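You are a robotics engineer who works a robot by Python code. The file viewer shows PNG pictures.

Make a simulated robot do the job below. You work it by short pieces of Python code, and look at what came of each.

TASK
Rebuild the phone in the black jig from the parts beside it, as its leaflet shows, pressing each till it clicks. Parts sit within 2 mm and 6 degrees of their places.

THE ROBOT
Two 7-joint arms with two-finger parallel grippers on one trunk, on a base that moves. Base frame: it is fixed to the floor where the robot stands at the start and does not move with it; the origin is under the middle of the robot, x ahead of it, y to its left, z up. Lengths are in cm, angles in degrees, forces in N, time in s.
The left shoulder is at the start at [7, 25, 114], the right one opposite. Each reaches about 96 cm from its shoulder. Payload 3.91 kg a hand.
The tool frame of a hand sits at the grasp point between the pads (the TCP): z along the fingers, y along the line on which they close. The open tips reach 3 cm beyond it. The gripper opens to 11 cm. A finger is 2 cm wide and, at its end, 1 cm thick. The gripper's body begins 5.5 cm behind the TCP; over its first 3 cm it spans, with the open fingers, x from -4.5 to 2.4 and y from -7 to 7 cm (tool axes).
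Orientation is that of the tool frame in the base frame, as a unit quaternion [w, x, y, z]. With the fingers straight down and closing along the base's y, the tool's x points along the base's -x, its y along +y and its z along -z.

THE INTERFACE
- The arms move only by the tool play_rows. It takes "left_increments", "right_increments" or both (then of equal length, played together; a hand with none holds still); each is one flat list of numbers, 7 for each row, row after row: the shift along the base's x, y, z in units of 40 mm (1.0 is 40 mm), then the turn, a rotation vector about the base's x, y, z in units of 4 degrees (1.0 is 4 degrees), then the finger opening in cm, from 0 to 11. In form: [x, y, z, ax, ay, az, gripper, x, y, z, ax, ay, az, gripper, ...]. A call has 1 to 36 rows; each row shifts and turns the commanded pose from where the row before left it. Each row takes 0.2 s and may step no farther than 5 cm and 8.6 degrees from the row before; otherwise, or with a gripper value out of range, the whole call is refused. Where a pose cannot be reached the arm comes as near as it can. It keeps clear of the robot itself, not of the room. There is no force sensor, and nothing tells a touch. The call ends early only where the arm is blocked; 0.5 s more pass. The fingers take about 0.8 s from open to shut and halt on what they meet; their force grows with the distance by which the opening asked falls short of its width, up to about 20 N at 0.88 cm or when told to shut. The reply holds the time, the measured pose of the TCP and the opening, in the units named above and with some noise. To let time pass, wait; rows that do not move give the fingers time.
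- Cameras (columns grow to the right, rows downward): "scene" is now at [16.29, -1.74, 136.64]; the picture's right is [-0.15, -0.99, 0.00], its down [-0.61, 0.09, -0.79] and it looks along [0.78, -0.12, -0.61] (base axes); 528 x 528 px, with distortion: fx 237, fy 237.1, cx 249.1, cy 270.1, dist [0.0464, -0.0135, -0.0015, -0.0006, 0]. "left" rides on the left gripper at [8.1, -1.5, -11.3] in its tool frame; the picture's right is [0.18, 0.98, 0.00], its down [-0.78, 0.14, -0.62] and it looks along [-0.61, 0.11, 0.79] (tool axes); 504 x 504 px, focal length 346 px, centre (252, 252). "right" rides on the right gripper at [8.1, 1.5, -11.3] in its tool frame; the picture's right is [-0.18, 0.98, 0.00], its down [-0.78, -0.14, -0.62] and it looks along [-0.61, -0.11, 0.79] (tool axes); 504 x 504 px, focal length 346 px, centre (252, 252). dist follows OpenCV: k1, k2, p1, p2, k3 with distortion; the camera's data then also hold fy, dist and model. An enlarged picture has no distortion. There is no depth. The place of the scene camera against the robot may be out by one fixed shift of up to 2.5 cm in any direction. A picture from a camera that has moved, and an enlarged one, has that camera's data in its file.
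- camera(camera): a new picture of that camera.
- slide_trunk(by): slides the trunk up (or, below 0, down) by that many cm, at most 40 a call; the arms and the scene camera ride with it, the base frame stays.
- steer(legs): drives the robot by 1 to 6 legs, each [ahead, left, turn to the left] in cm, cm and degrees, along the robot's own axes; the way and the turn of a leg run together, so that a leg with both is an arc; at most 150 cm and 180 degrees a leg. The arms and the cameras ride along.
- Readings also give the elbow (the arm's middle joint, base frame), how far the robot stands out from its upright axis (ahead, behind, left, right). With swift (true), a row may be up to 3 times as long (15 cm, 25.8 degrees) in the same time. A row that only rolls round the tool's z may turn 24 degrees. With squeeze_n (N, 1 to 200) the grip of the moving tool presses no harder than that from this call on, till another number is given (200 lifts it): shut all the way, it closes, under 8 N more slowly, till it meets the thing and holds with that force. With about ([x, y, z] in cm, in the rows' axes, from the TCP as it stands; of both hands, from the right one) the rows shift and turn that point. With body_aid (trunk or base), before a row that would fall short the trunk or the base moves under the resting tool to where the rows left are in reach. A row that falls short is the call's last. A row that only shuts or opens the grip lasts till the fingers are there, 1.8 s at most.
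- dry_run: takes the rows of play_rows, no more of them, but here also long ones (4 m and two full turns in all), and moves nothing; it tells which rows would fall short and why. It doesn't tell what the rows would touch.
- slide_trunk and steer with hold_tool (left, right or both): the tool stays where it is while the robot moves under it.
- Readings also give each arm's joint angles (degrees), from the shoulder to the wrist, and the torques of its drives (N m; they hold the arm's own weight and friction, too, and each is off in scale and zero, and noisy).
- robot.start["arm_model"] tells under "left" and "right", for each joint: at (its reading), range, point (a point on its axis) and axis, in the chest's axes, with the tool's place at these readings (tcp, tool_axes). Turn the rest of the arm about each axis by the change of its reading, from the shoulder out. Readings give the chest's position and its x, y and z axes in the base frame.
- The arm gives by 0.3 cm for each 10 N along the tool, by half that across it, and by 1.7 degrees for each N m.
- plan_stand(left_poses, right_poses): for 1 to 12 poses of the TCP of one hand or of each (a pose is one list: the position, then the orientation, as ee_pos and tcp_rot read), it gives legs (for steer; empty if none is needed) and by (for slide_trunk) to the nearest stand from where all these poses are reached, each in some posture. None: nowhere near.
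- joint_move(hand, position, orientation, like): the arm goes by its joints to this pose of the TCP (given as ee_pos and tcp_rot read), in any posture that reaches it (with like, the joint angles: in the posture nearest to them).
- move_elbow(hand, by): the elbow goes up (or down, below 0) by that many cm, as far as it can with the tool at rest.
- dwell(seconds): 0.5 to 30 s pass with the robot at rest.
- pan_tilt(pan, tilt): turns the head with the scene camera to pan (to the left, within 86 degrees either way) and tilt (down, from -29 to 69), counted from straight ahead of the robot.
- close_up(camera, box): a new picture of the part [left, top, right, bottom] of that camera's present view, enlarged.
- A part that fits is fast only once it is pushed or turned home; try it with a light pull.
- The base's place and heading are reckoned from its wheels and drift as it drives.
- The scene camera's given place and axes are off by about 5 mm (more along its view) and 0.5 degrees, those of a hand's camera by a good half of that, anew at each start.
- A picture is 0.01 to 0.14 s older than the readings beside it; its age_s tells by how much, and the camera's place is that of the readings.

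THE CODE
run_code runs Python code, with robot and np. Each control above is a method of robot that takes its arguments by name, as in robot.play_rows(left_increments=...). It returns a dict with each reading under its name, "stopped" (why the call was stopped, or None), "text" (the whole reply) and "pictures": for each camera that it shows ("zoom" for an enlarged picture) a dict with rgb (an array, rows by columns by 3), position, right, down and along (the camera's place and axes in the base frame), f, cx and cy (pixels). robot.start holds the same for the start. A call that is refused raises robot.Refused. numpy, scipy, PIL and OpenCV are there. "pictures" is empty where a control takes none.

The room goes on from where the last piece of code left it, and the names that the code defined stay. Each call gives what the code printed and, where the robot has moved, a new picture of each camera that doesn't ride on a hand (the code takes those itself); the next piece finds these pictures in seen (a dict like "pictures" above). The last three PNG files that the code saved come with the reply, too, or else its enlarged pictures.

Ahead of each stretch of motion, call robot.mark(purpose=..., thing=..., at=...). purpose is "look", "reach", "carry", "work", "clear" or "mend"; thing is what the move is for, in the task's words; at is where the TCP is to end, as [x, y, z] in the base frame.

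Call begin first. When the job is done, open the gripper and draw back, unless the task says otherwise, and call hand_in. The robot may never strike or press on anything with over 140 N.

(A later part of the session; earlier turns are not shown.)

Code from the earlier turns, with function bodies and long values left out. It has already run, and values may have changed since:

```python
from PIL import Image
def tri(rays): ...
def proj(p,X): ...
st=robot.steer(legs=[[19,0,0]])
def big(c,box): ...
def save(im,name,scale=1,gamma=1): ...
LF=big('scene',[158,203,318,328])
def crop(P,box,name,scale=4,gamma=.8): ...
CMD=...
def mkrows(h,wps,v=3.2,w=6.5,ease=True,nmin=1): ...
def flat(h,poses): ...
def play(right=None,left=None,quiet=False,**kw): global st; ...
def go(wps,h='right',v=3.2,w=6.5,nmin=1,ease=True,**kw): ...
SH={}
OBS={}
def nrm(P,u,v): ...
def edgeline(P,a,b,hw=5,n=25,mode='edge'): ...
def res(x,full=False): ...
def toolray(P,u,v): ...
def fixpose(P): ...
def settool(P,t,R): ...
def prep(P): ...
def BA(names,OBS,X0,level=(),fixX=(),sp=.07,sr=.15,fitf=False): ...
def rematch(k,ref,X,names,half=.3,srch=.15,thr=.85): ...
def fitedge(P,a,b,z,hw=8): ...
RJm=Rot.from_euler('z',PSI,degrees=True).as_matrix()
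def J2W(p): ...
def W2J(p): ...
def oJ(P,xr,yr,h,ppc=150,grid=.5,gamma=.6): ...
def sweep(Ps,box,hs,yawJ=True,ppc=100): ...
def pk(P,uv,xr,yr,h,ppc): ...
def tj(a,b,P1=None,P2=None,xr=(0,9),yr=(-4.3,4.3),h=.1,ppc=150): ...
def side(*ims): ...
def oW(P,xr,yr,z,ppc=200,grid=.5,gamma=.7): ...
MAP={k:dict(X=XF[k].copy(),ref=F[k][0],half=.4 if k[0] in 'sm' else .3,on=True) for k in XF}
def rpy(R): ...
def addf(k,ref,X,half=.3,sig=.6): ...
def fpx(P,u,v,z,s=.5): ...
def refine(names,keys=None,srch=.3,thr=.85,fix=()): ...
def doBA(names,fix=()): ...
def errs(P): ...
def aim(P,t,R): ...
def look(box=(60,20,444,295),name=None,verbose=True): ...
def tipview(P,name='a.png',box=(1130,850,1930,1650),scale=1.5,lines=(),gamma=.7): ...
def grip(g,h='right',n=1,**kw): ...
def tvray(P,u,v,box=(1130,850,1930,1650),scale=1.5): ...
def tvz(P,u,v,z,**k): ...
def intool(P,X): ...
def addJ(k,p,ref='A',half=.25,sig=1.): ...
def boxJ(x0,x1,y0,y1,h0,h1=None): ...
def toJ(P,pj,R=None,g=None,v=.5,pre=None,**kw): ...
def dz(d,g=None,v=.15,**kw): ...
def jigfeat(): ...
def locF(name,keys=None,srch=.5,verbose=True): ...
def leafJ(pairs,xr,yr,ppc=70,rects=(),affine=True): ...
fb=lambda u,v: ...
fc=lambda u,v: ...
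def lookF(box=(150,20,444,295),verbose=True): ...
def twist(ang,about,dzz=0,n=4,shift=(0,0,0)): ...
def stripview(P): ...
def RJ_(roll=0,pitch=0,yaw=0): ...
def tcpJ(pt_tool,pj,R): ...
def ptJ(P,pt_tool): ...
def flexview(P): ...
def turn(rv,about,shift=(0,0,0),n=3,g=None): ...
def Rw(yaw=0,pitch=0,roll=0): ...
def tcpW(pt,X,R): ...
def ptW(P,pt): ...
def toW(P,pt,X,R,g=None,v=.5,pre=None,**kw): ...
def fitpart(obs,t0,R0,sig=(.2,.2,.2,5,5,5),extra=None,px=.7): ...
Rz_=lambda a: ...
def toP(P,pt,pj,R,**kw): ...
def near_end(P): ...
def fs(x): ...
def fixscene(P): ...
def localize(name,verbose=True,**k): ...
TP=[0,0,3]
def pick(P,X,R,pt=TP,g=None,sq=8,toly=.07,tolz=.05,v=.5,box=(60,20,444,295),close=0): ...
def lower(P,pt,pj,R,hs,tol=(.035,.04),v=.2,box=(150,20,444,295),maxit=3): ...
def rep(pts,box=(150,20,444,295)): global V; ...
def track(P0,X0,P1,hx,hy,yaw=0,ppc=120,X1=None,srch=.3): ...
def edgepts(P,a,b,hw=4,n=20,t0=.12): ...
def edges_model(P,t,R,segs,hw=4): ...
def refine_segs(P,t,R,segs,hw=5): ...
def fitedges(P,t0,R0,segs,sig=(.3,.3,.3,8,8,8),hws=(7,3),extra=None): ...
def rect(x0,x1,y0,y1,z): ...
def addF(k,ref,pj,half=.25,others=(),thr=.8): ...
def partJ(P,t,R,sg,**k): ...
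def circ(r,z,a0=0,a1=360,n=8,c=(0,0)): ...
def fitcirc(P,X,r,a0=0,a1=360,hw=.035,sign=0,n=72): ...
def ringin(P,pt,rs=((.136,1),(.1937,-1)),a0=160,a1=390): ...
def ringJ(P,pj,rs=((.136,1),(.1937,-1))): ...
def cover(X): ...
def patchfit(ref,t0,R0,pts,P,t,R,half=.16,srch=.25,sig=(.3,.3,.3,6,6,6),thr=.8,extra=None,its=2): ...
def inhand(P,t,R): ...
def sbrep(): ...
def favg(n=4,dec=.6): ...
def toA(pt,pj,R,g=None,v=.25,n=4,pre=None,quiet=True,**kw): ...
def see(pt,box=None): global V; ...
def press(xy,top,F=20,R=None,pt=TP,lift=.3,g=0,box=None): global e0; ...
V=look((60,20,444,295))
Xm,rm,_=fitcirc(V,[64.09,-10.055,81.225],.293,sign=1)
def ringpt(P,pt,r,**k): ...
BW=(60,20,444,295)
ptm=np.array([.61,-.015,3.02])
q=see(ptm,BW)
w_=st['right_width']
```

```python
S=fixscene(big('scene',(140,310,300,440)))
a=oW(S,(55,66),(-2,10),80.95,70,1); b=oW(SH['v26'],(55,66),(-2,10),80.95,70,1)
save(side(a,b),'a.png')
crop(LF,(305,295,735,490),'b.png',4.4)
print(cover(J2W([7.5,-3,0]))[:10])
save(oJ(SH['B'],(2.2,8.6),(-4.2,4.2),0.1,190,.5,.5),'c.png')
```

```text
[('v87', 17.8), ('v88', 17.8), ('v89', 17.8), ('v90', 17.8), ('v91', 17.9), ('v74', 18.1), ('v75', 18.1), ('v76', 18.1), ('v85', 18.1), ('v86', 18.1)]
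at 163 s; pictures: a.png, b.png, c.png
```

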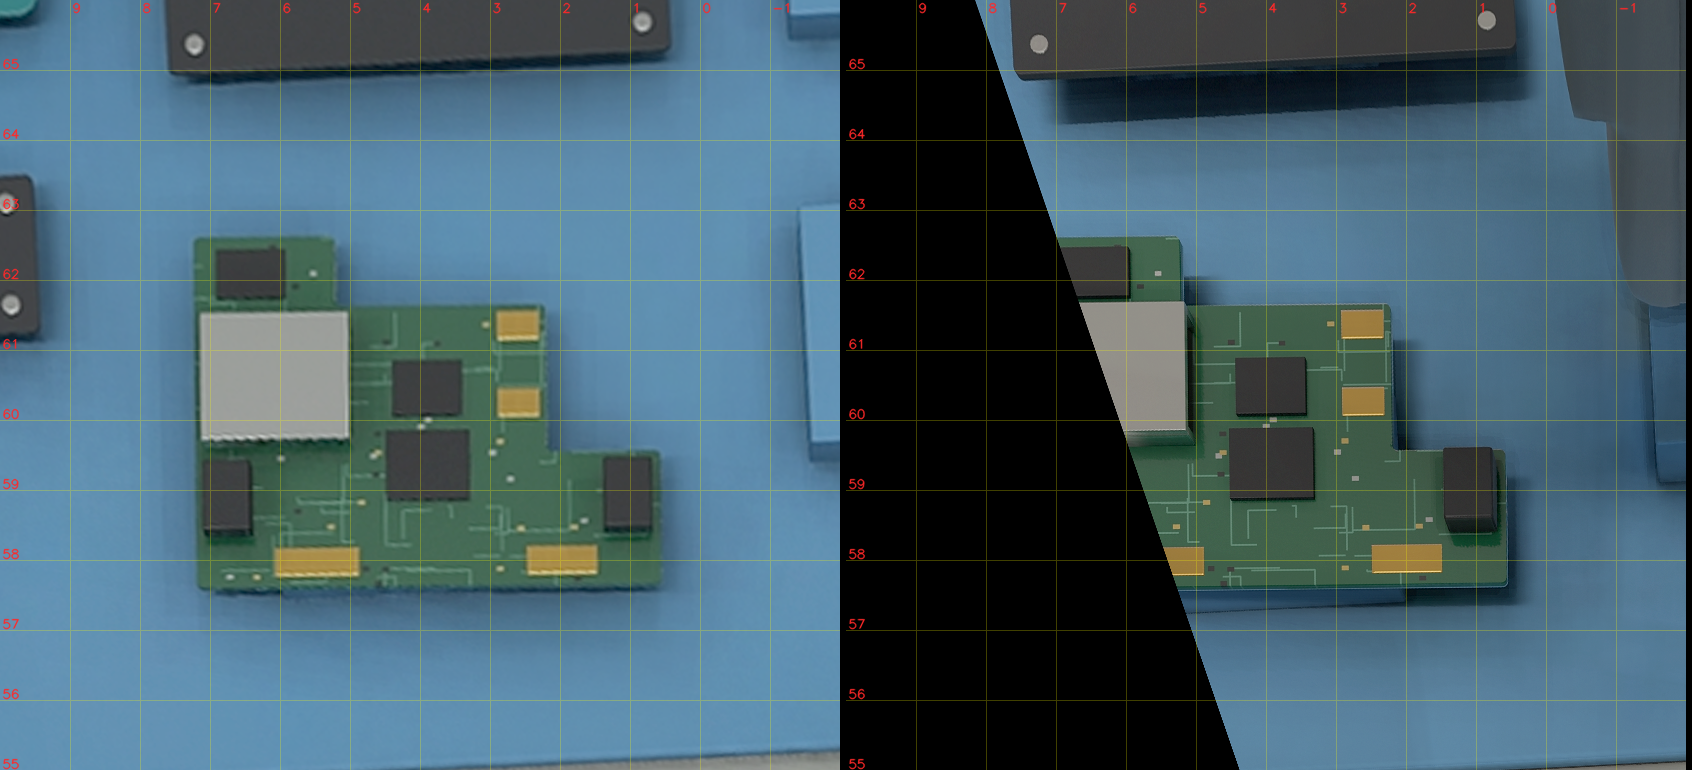

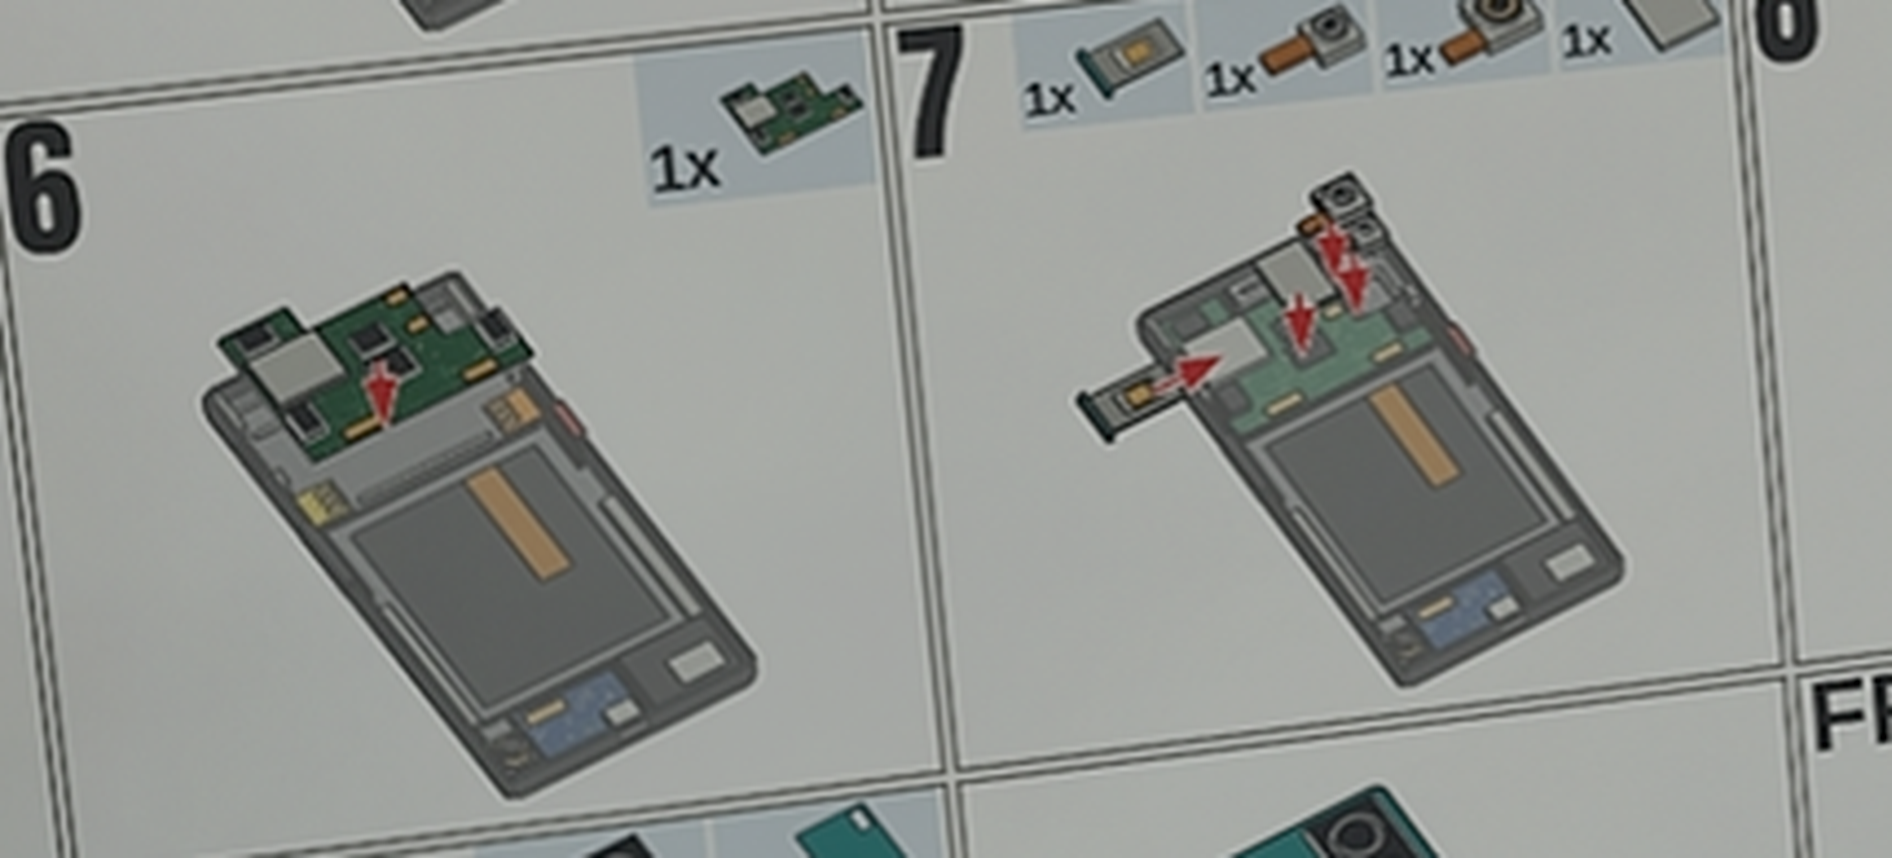

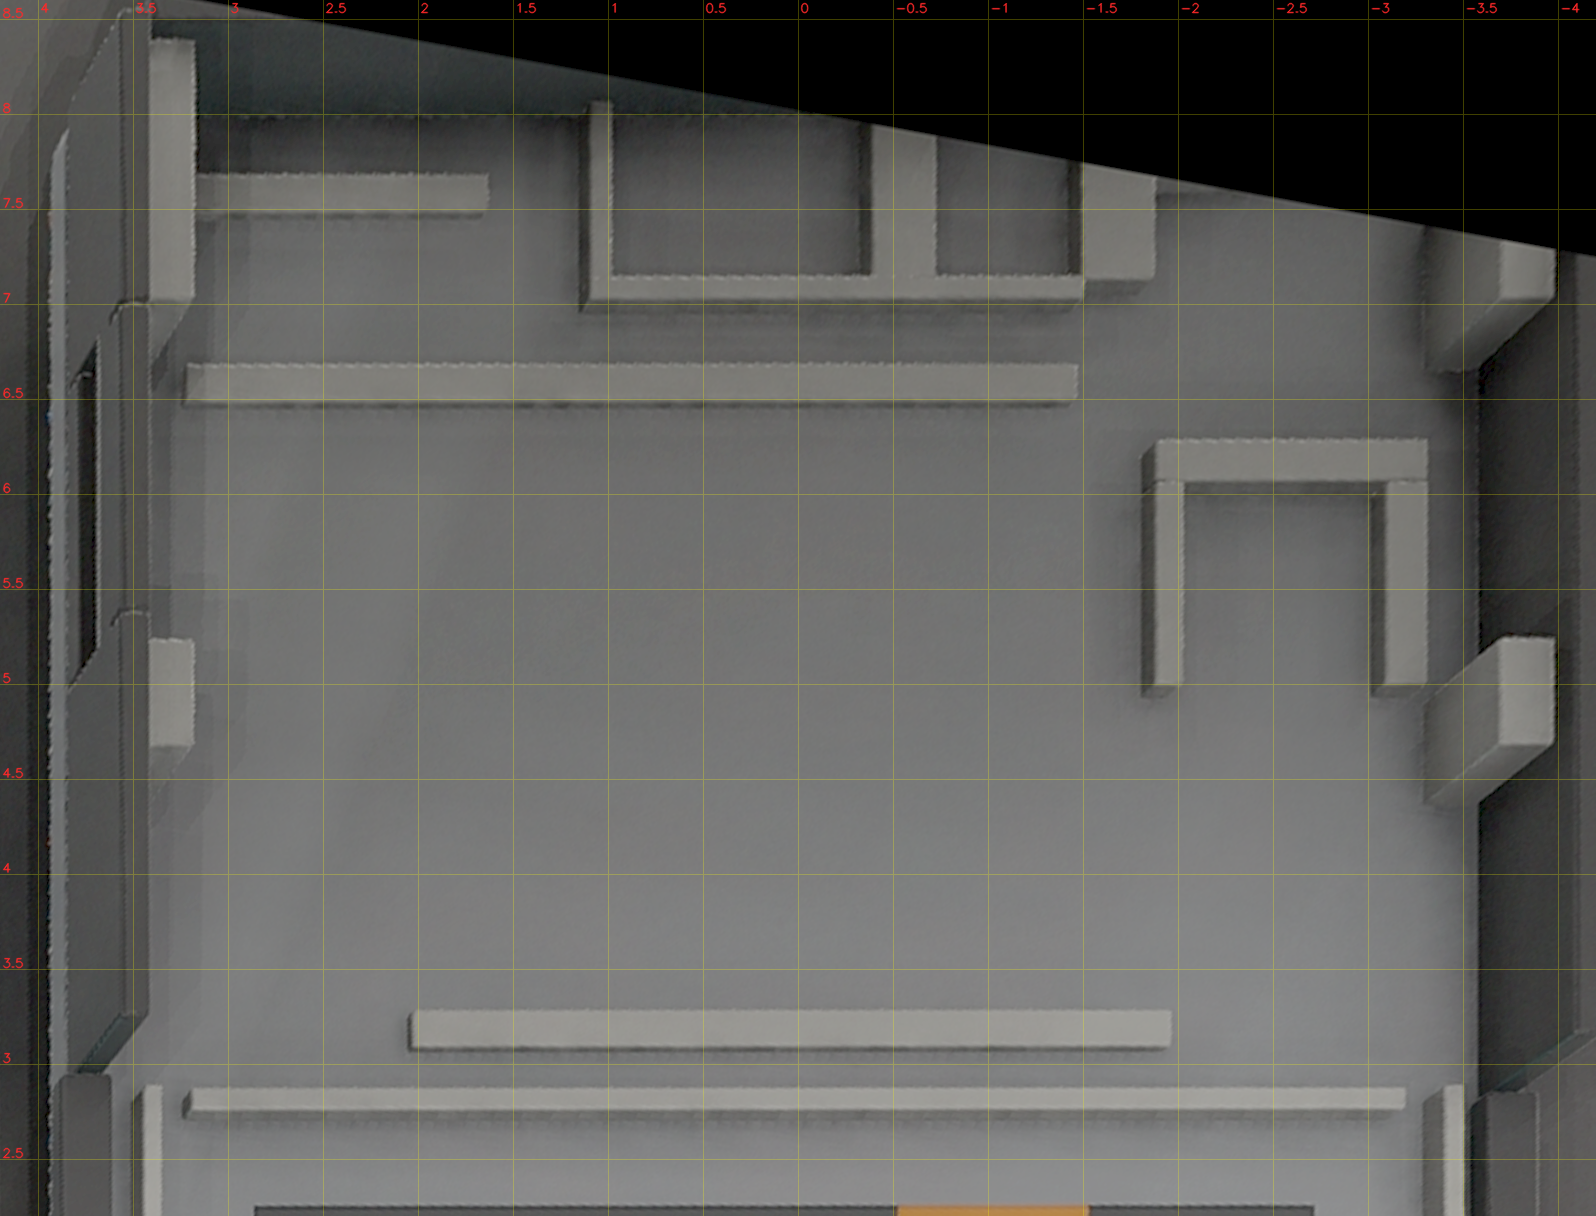

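```python
Rg=Rw(-89.5)
Xg=np.array([60.6,5.4,81.2])
p0=CMD['right'][0].copy()
pe=tcpW(TP,Xg+[0,0,2.2],Rg)-np.array([-.12,.12,-.03])
rows=mkrows('right',[(p0+[-.3,4,.8],Rw(-12),None),(pe+[0,-2,.8],Rw(-82),2.9),(pe,Rg,2.9)],3.2,7.5)
print(len(rows)); print(robot.dry_run(right_increments=flat('right',rows))['text'])
robot.mark(purpose='reach',thing='mainboard',at=tcpW(TP,Xg,Rg).round(2).tolist())
play(right=rows)
V=look((20,20,484,330)); print(ptW(V,TP))
save(V['rgb'][::-1,::-1],'b.png',.6,.7)
save(oW(V,(57,63.2),(0,7.8),80.95,200,.5),'a.png')
```

```text
14
every row is in reach
right t 166.8 cmd [60.72  5.28 86.43] err [-0.18  0.09 -0.08] rot [-0.16 -0.   -0.34] w 2.9
v122 n 6 res med 0.4 {} d prior [ 0.01 -0.03 -0.06 -0.01  0.06  0.07] 
  T [60.584  5.353 86.362] rpy [ -0.14  -0.13 -89.69] | T-cmd [-0.136  0.073 -0.068] [-0.14  0.14 -0.19]
[60.576  5.345 83.362]
at 167 s; pictures: scene, b.png, a.png
```

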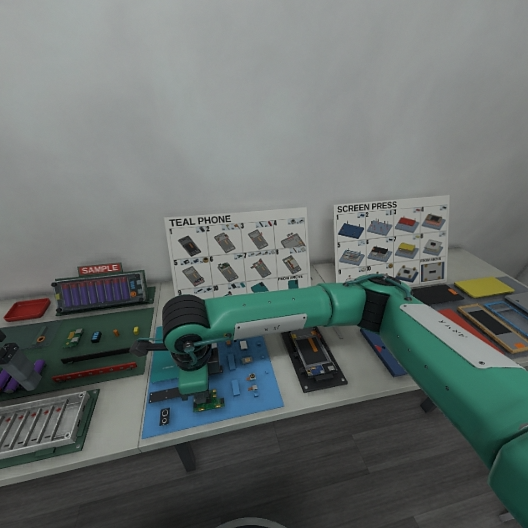

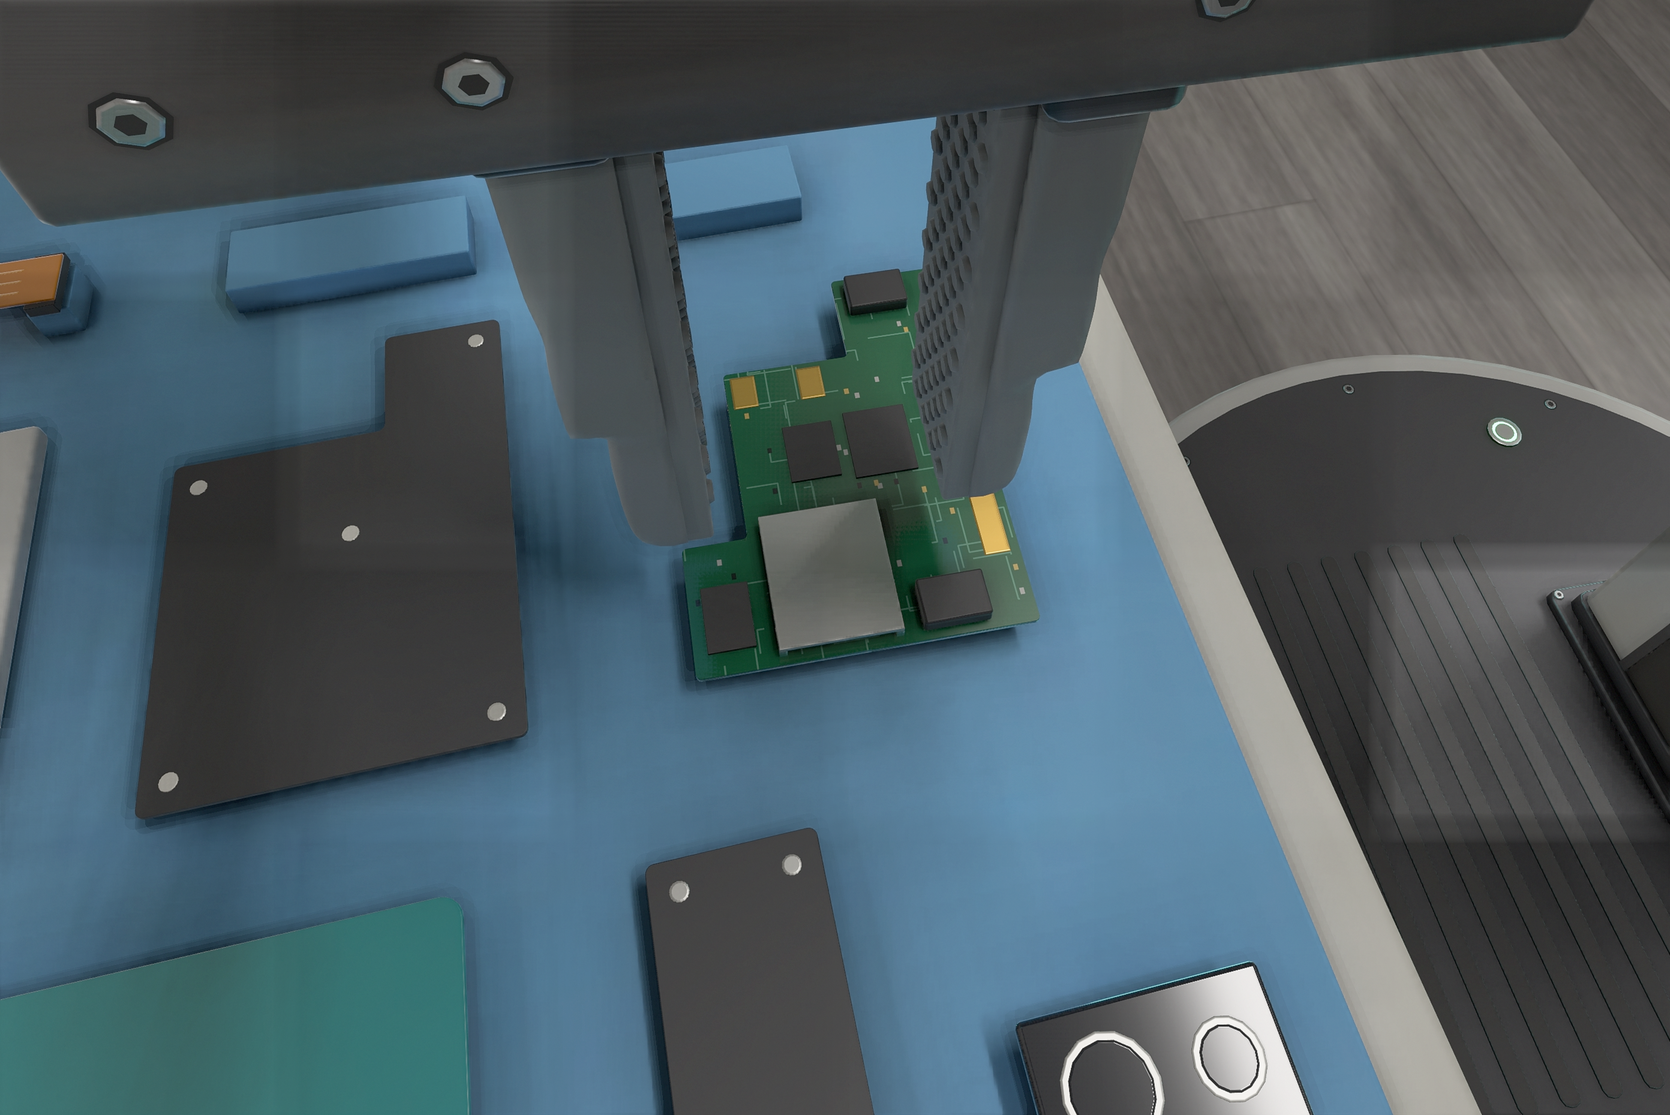

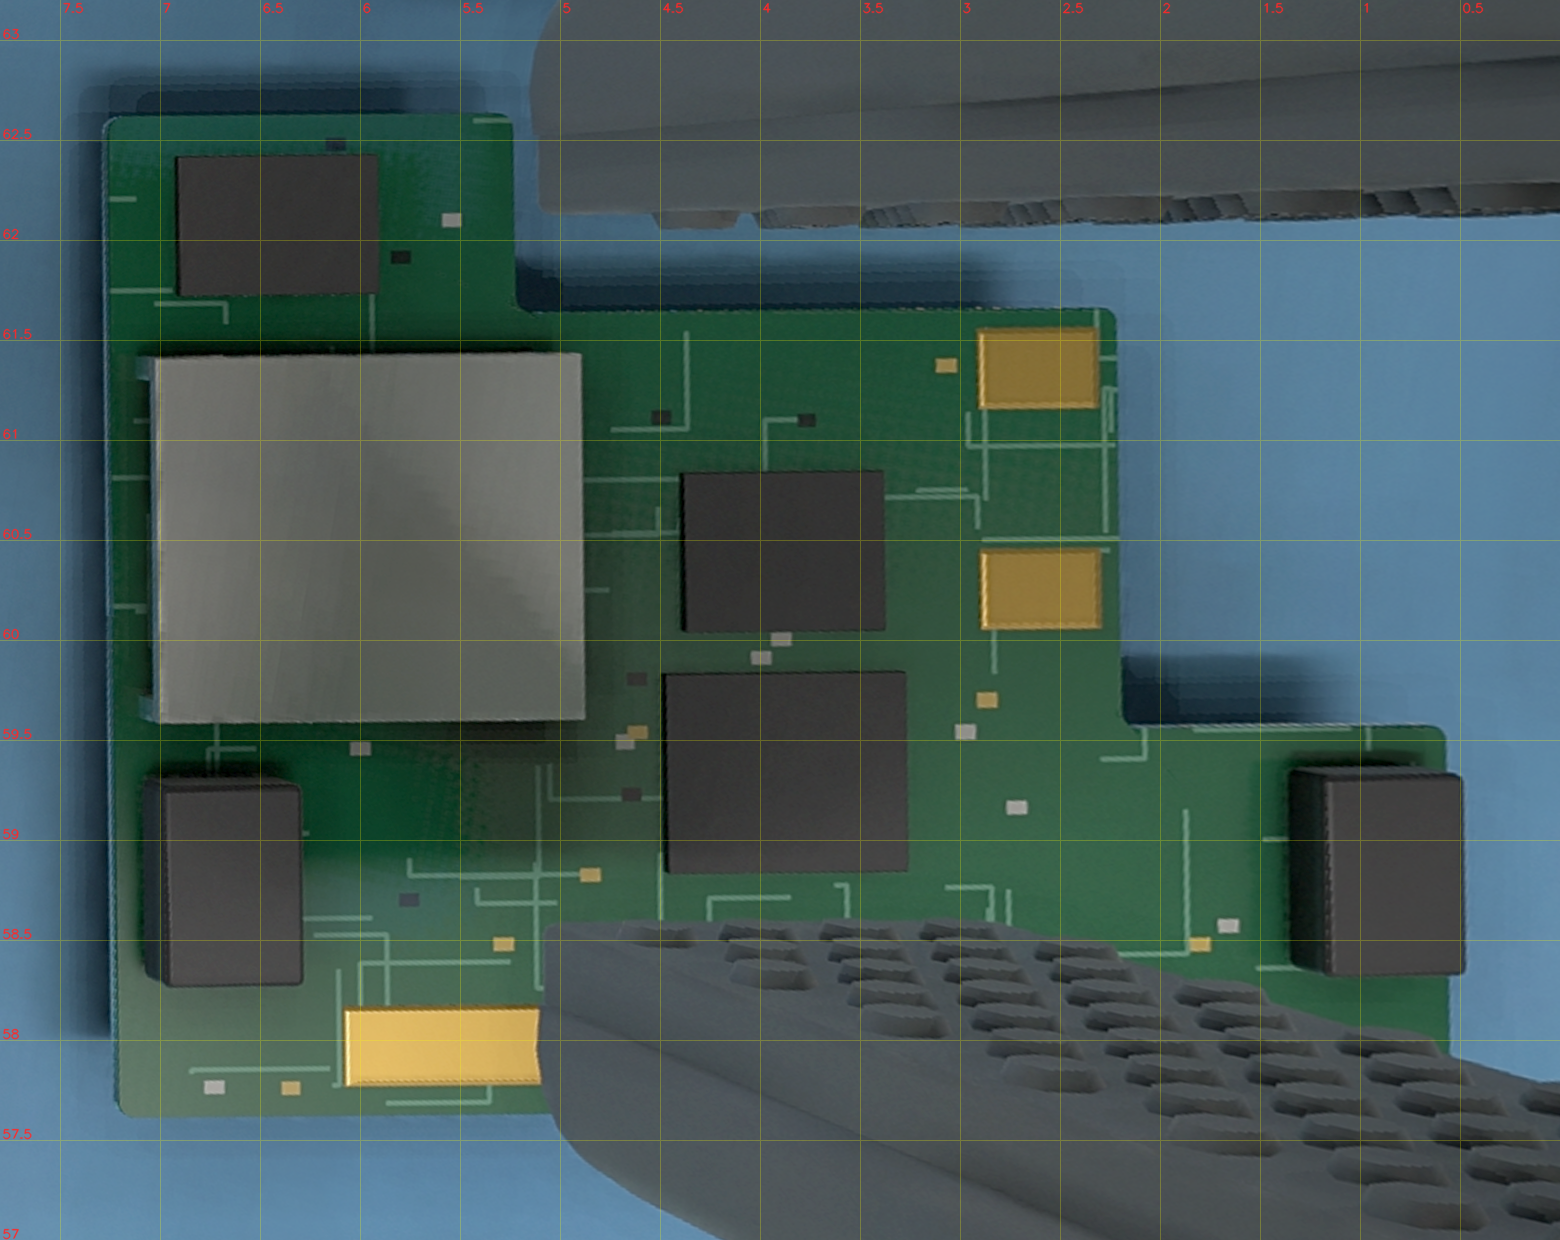

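```python
Vm=V; print(V['name'])
def triO(*obs):
    """obs: (picture, point as it shows on a level)"""
    R_=[(np.array(P['position']),(np.array(X,float)-P['position'])/np.linalg.norm(np.array(X,float)-P['position'])) for P,X in obs]; X,r=tri(R_); print(X,np.round(r,3)); return X
save(side(oW(SH['v26'],(57.3,63),(0,7.3),80.95,130,.5),oW(V,(57.3,63),(0,7.3),80.95,130,.5)),'a.png')
for k,X in dict(m3=(59.95,3.95,80.95),m4=(59.6,2.92,80.95),m5=(62.0,5.65,80.95),m6=(59.5,4.65,80.95),m7=(58.52,1.72,80.95),m8=(61.37,3.07,80.95)).items():
    addf(k,V['name'],X,.2); refine([V['name'],'v26','v27'],[k],srch=.15,thr=.7); print(k,MAP[k]['X'],len(OBS[k]))
tm0=np.array([60.54,3.9,80.95]); Rm0=Rz_(.45)
s0=[((-2.9,1.4,0),(-2.9,3.1,0)),((2.1,1.5,0),(2.1,3.1,0)),((1.1,-1.5,0),(1.1,1.2,0)),((-.97,-3.2,0),(-.97,-1.9,0)),((-2.7,3.31,0),(2,3.31,0)),((-.8,-1.68,0),(1,-1.68,0)),((-2.55,-3.32,0),(-2.25,-3.32,0)),((1.2,1.32,0),(2,1.32,0))]
print(np.array(refine_segs(V,tm0,Rm0,s0,hw=4)).round(3).tolist())
```

```text
v122
m3 [59.95   3.952 80.953] 3
m4 [59.601  2.923 80.955] 3
m5 [62.     5.648 80.946] 3
m6 [59.5    4.651 80.952] 3
m7 [58.522  1.727 80.959] 3
m8 [61.37   3.074 80.957] 3
[[[-2.853, 1.4, 0.0], [-2.925, 3.1, 0.0]], [[2.106, 1.5, 0.0], [2.104, 3.1, 0.0]], [[1.108, -1.5, 0.0], [1.111, 1.2, 0.0]], [[-1.003, -3.2, 0.0], [-0.966, -1.9, 0.0]], [[-2.7, 3.344, 0.0], [2.0, 3.347, 0.0]], [[-0.8, -1.69, 0.0], [1.0, -1.679, 0.0]], [[-2.55, -3.33, 0.0], [-2.25, -3.328, 0.0]], [[1.2, 1.313, 0.0], [2.0, 1.318, 0.0]]]
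at 167 s; pictures: a.png
```

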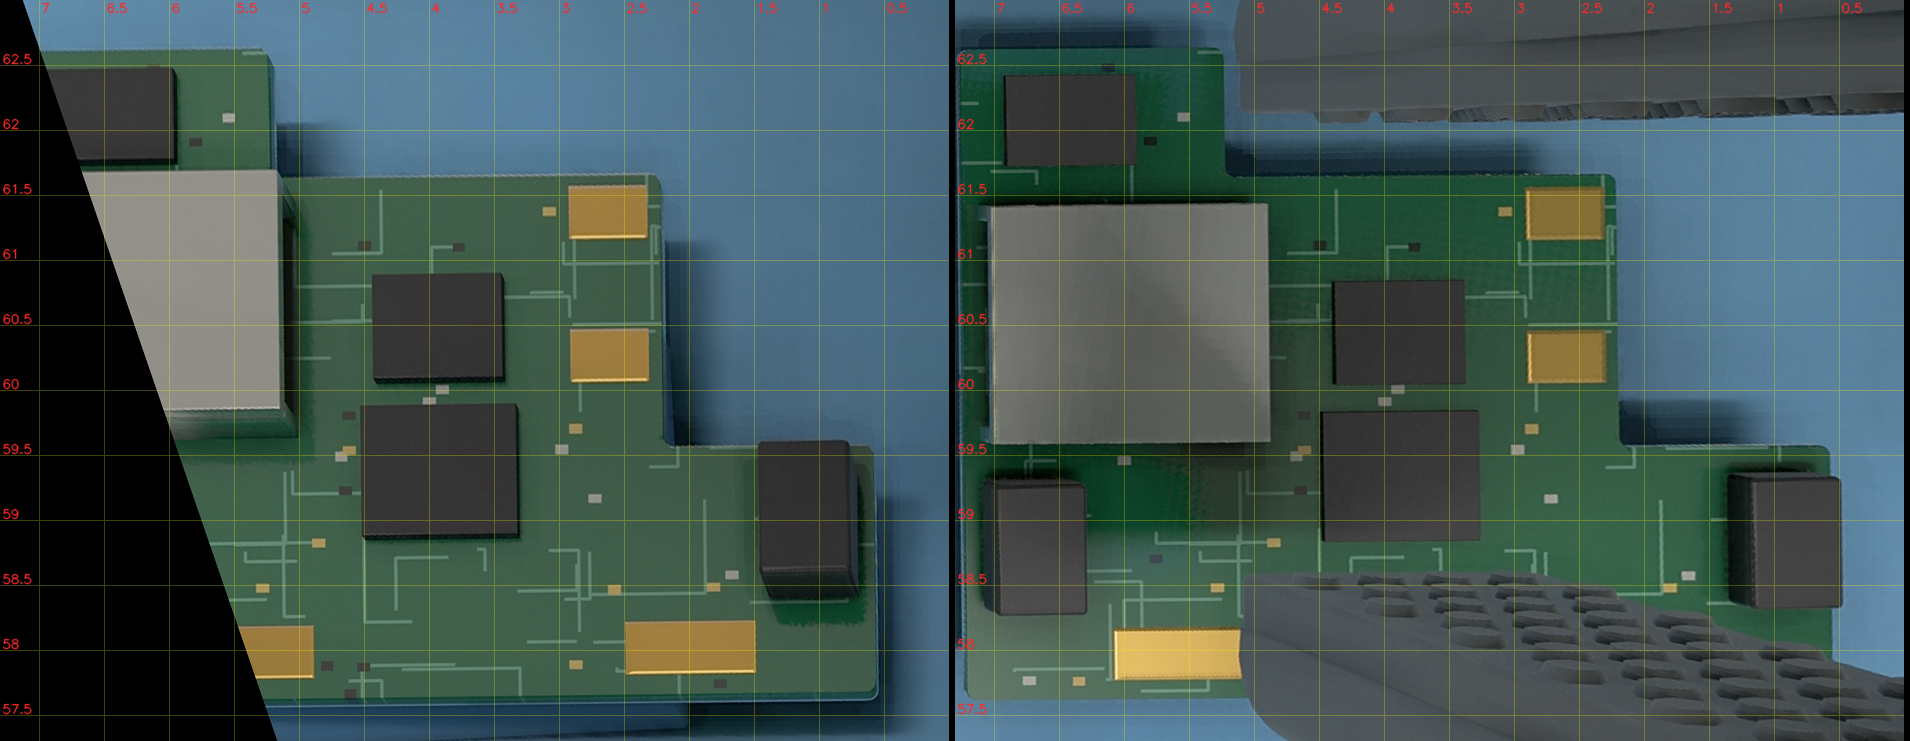

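```python
A26=SH['v26']
triO((A26,(61.69,5.165,80.95)),(Vm,(61.435,4.90,80.95)))
triO((A26,(59.86,5.145,80.95)),(Vm,(59.605,4.88,80.95)))
triO((A26,(58.62,0.76,80.95)),(Vm,(58.33,0.485,80.95)))
triO((A26,(59.90,3.33,80.95)),(Vm,(59.845,3.275,80.95)))
triO((A26,(62.48,5.96,80.95)),(Vm,(62.43,5.905,80.95)))
triO((A26,(61.58,2.32,80.95)),(Vm,(61.555,2.305,80.95)))
c=proj(Vm,[60.54,7.1,81.1]); crop(Vm,(c[0]-200,c[1]-120,c[0]+200,c[1]+120),'a.png',4,.6)
im=np.array(Image.open('a.png'))[::-1,::-1]; save(im,'a.png')
```

```text
[61.44   5.025 81.186] [0.002 0.002]
[59.638  5.005 81.19 ] [0.001 0.001]
[58.39   0.697 81.227] [0.004 0.004]
[59.851  3.307 81.002] [0. 0.]
[62.428  5.928 80.998] [0.001 0.001]
[61.557  2.315 80.969] [0.003 0.003]
at 167 s; pictures: a.png
```

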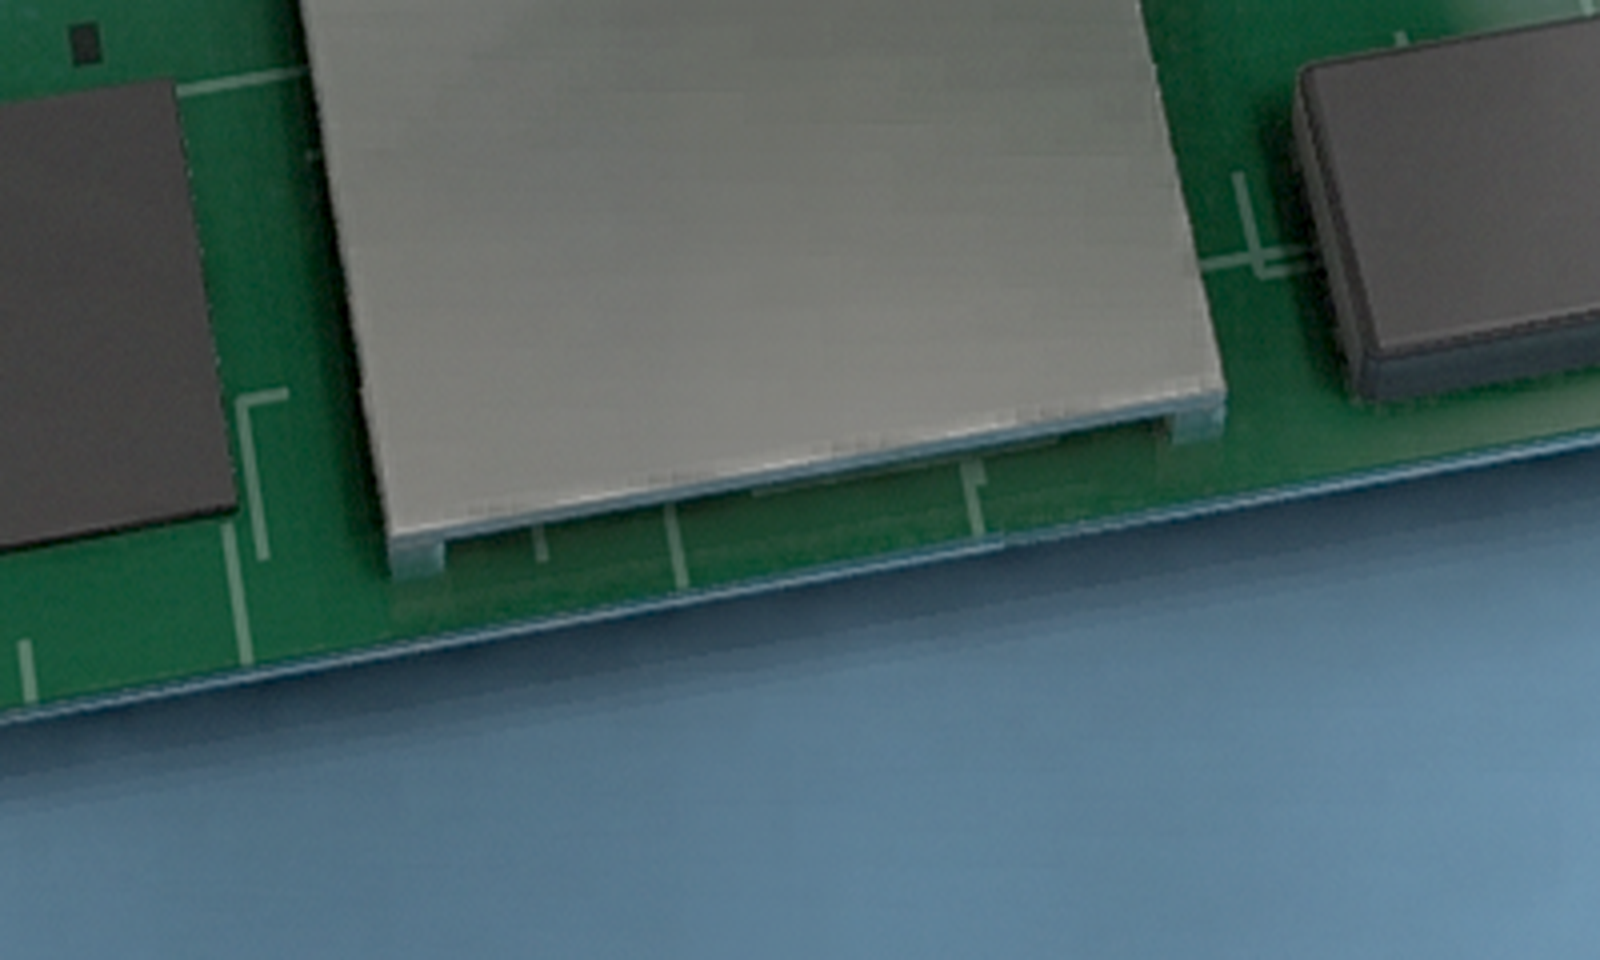

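```python
tmb=np.array([60.54,3.907,80.953]); Rmb=Rz_(.45); Rg=Rw(-89.55)
mbp=[(np.array([x,y,80.953])-tmb)@Rmb for x,y in[(59.95,3.95),(59.6,2.92),(59.16,2.72),(58.52,1.72),(61.37,3.07),(61.1,3.85),(61.1,4.48),(57.78,6.7),(57.78,6.3),(61.72,7.03),(60.96,2.93),(59.43,2.12),(62.2,7.1),(58.55,6.0),(58.4,5.9),(59.45,6.68)]]
Xg=tmb+Rmb@np.array([0,1.37,.195])
e,Re=errs(V); e=.6*e+.4*np.array([-.12,.1,-.03])
go([(tcpW(TP,Xg,Rg)-e,Re.T@Rg,2.75)],v=.7,quiet=True); V0=look((20,20,484,300)); d=ptW(V0,TP)-Xg; print(d)
t1,R1=patchfit(Vm,tmb,Rmb,mbp,V0,tmb,Rmb,half=.16); inhand(V0,t1,R1)
tipview(V0,'a.png',box=(900,650,2130,1750),scale=1.2)
```

```text
v123 n 11 res med 0.4 {} d prior [-0.11 -0.08 -0.05 -0.02  0.04  0.02] 
  T [60.535  5.246 84.155] rpy [ -0.21  -0.22 -89.63] | T-cmd [-0.124  0.052 -0.045] [-0.36  0.35 -0.27]
[-0.005 -0.043  0.007]
patches 14 [1.0, 1.0, 1.0, 0.96, 0.98, 0.98, 0.98, 1.0, 0.99, 0.99, 0.98, 0.98, 0.97, 0.29, 0.15, 0.98] res [0.0, 0.0, 0.0, 0.1, 0.3, 0.0, 0.0, 0.1, 0.1, 0.1, 0.0, 0.1, 0.1, 0.3] d [-0.     0.002  0.004  0.049 -0.004  0.01 ] sd [0.001 0.004 0.007 0.054 0.076 0.022]
in hand [-1.324  0.008  3.204] [ 0.27 -0.22 90.09]
at 168 s; pictures: scene, a.png
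```

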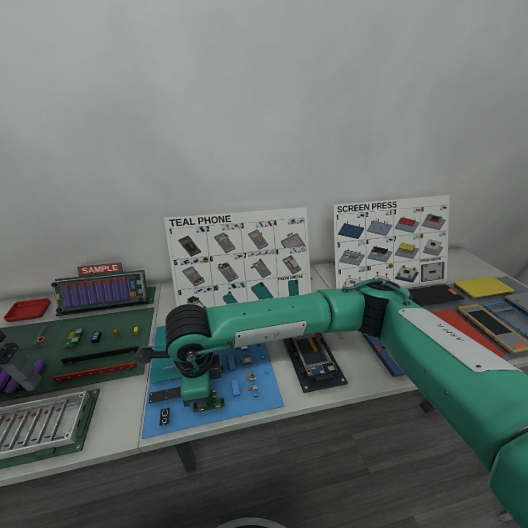

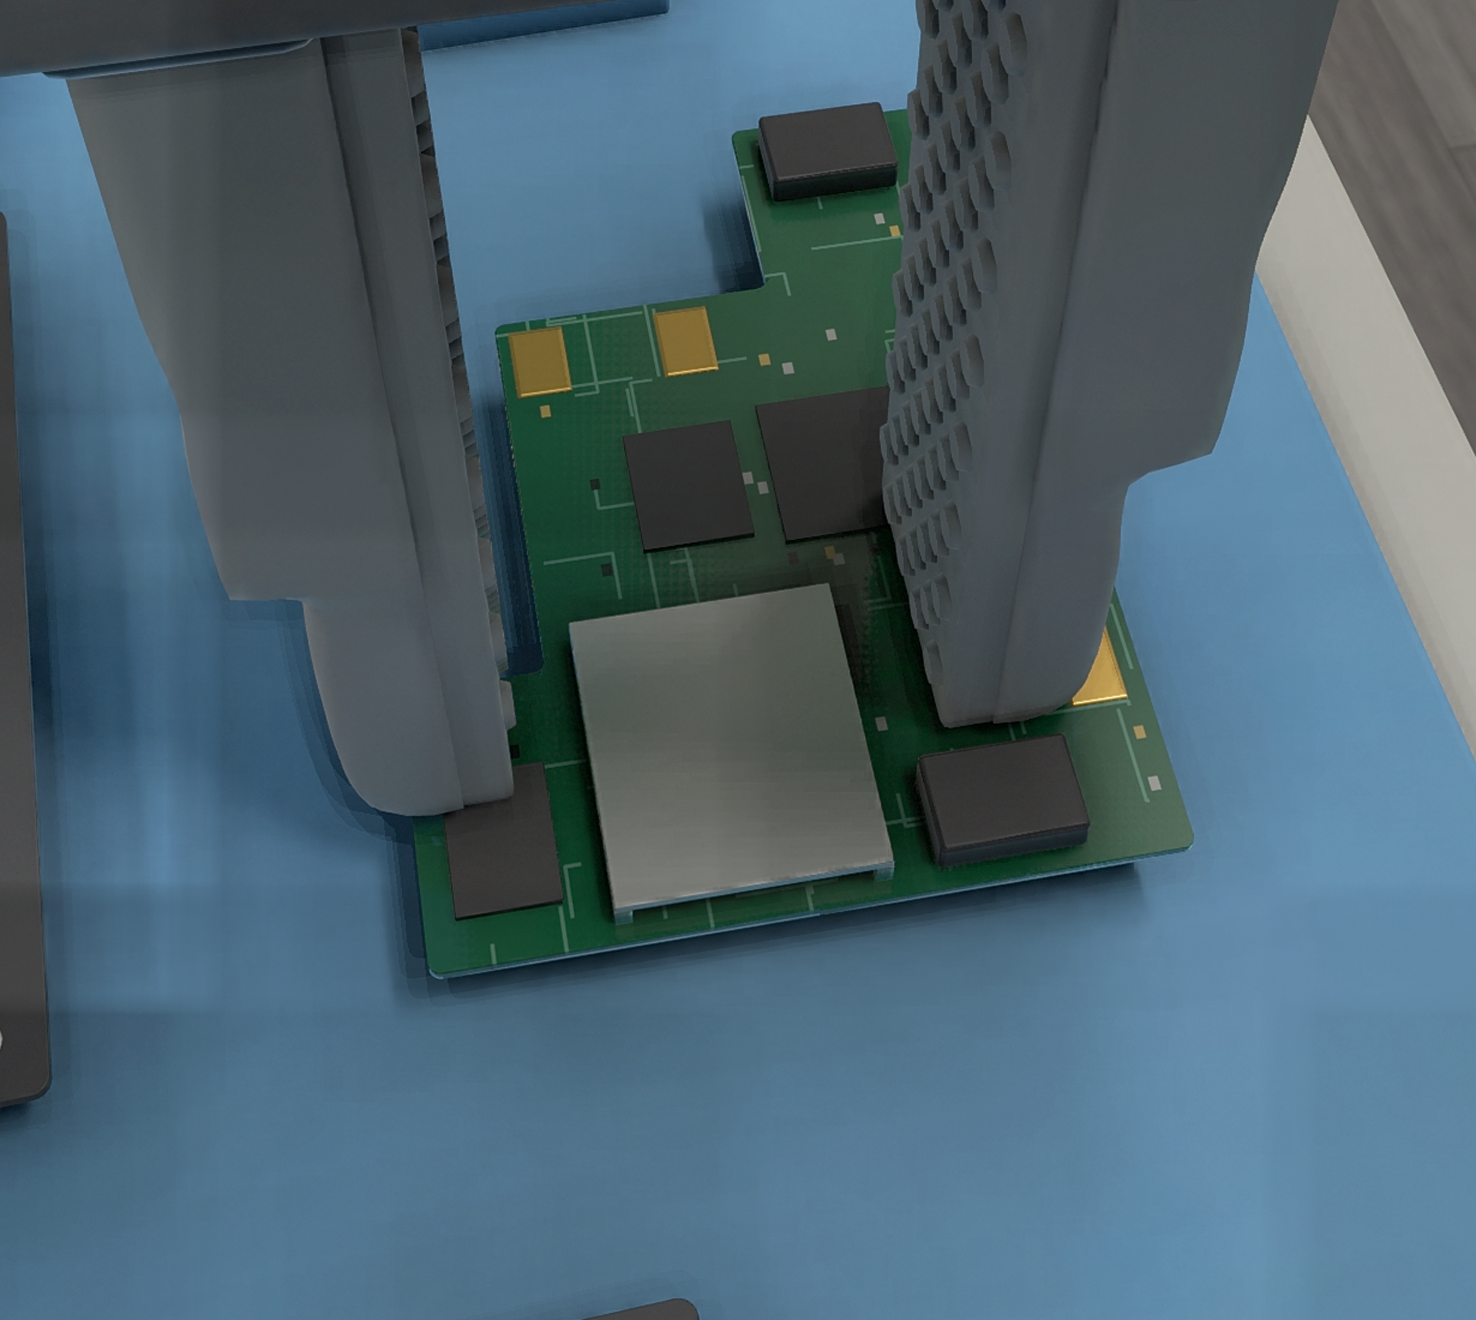

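```python
Vm2=V0
for k in('mb1','mb2','m3','m4','m5','m6','m7','m8'): MAP[k]['on']=False
grip(0,squeeze_n=20); V1=look((120,20,444,295))
t1,R1=patchfit(Vm,tmb,Rmb,mbp,V1,tmb,Rmb,half=.16); ptM,RrM=inhand(V1,t1,R1)
tipview(V1,'a.png',box=(900,650,2130,1750),scale=1.)
```

```text
right t 168.8 cmd [60.659  5.193 84.201] err [-0.039  0.107 -0.061] rot [-0.14  0.14  0.01] w 1.73
v124 n 3 res med 0.3 {} d prior [-0.08 -0.01 -0.03  0.02  0.03 -0.02] 
  T [60.518  5.263 84.145] rpy [ -0.03  -0.02 -89.33] | T-cmd [-0.141  0.07  -0.056] [-0.16  0.16  0.03]
patches 11 [1.0, 0.99, 0.31, 0.21, 0.2, 0.98, 0.95, 0.99, 0.99, 0.99, 0.99, 0.97, 0.96, 0.3, 0.39, 0.97] res [0.0, 0.1, 0.1, 0.0, 0.0, 0.1, 0.1, 0.0, 0.1, 0.1, 0.1] d [-0.014  0.002  0.062 -0.075  0.348  0.233] sd [0.001 0.004 0.007 0.062 0.089 0.027]
in hand [-1.353 -0.006  3.13 ] [-0.05  0.32 90.01]
at 169 s; pictures: scene, a.png
```

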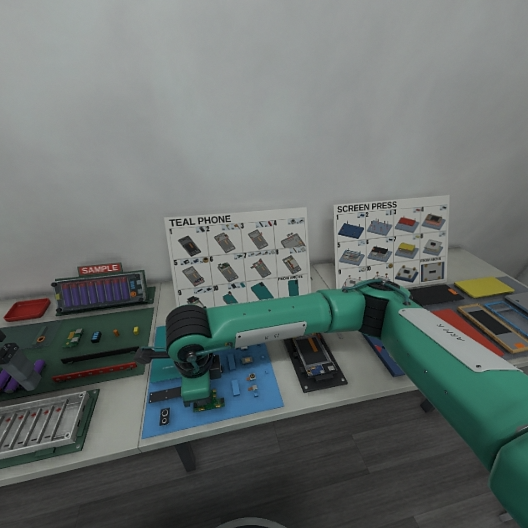

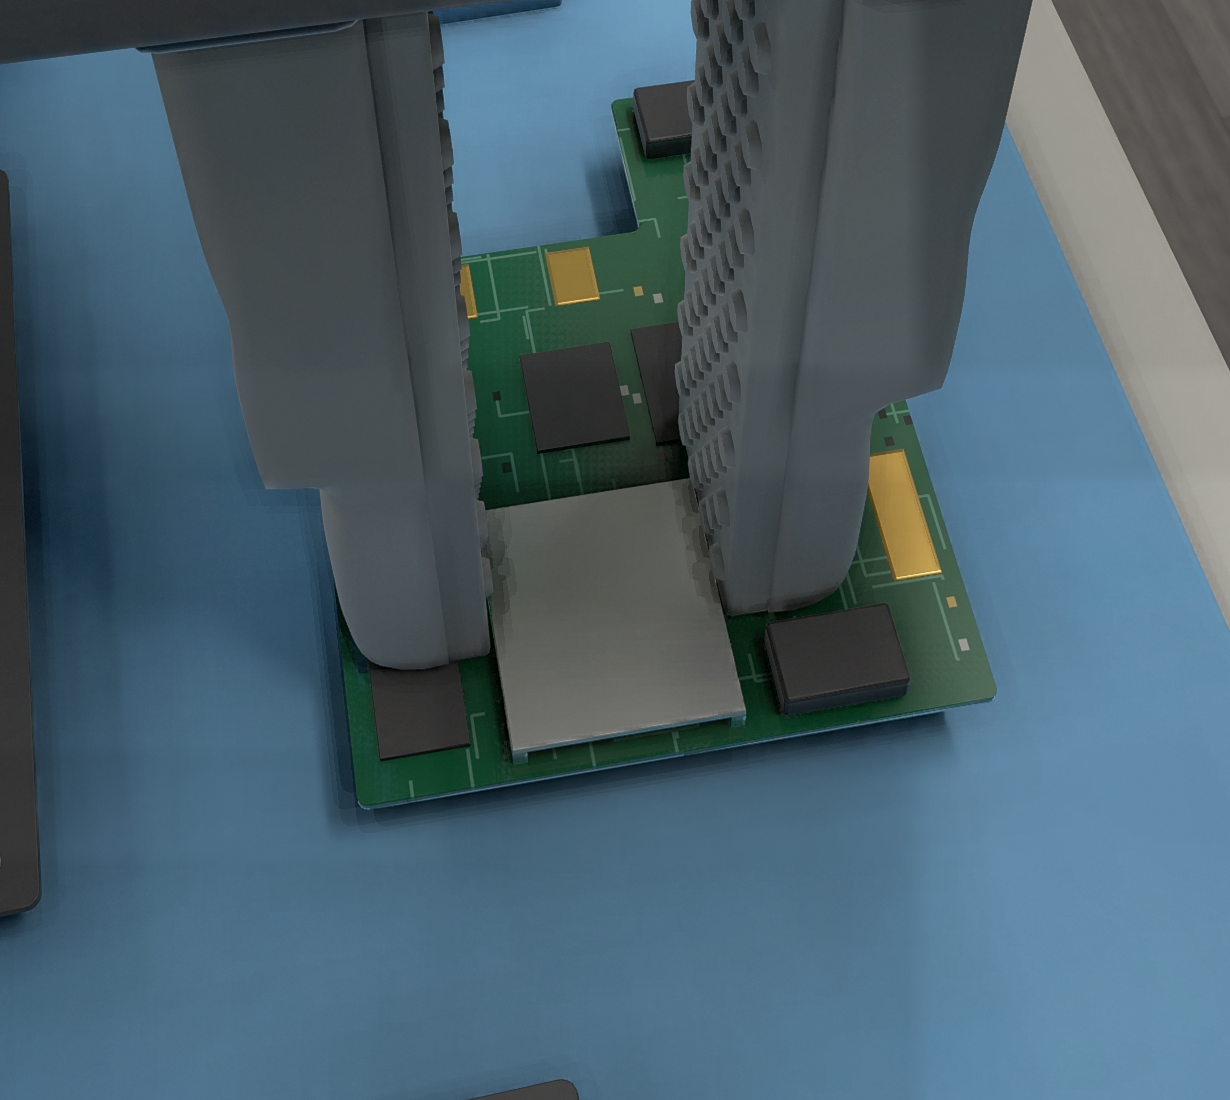

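```python
Rt=RJm@RrM.T
robot.mark(purpose='carry',thing='mainboard',at=J2W(tcpJ(ptM,[5.84,0,.33],Rt)).round(2).tolist())
p0=CMD['right'][0].copy()
pe=J2W(tcpJ(ptM,[5.84,0,1.35],Rt))-np.array([-.11,.1,-.03])
go([(p0+[0,0,1.6],None,None),(p0+[1.3,-2.5,3.2],None,None),(pe+[-1.2,2.2,1.3],Rt,None),(pe,Rt,None)],quiet=True)
V=lookF((20,20,484,300)); tt,Rr_=V['T']
t1,R1=patchfit(Vm,tmb,Rmb,mbp,V,tt+Rr_@ptM,Rr_@RrM,half=.16); ptM,RrM=inhand(V,t1,R1); print(W2J(t1))
save(V['rgb'][::-1,::-1],'b.png',.65,.7)
save(oJ(V,(-3,8.8),(-4.4,4.4),.565,140,1,.6),'a.png')
```

```text
v125 frame: n 9 res 0.6 J [5.92  1.176 4.342] rpy [  0.29  -0.38 -90.21] d prior [-0.    0.01 -0.06  0.   -0.19 -0.06]
patches 11 [0.98, 0.99, 0.32, 0.16, 0.14, 0.94, 0.92, 0.99, 0.99, 0.99, 0.98, 0.93, 0.97, 0.31, 0.42, 0.97] res [0.1, 0.1, 0.1, 0.1, 0.1, 0.1, 0.1, 0.0, 0.0, 0.1, 0.3] d [-0.001  0.001  0.001  0.016 -0.007  0.003] sd [0.001 0.004 0.007 0.062 0.089 0.028]
in hand [-1.352 -0.007  3.129] [-0.03  0.31 90.01]
[ 5.924 -0.197  1.222]
at 172 s; pictures: scene, b.png, a.png
```

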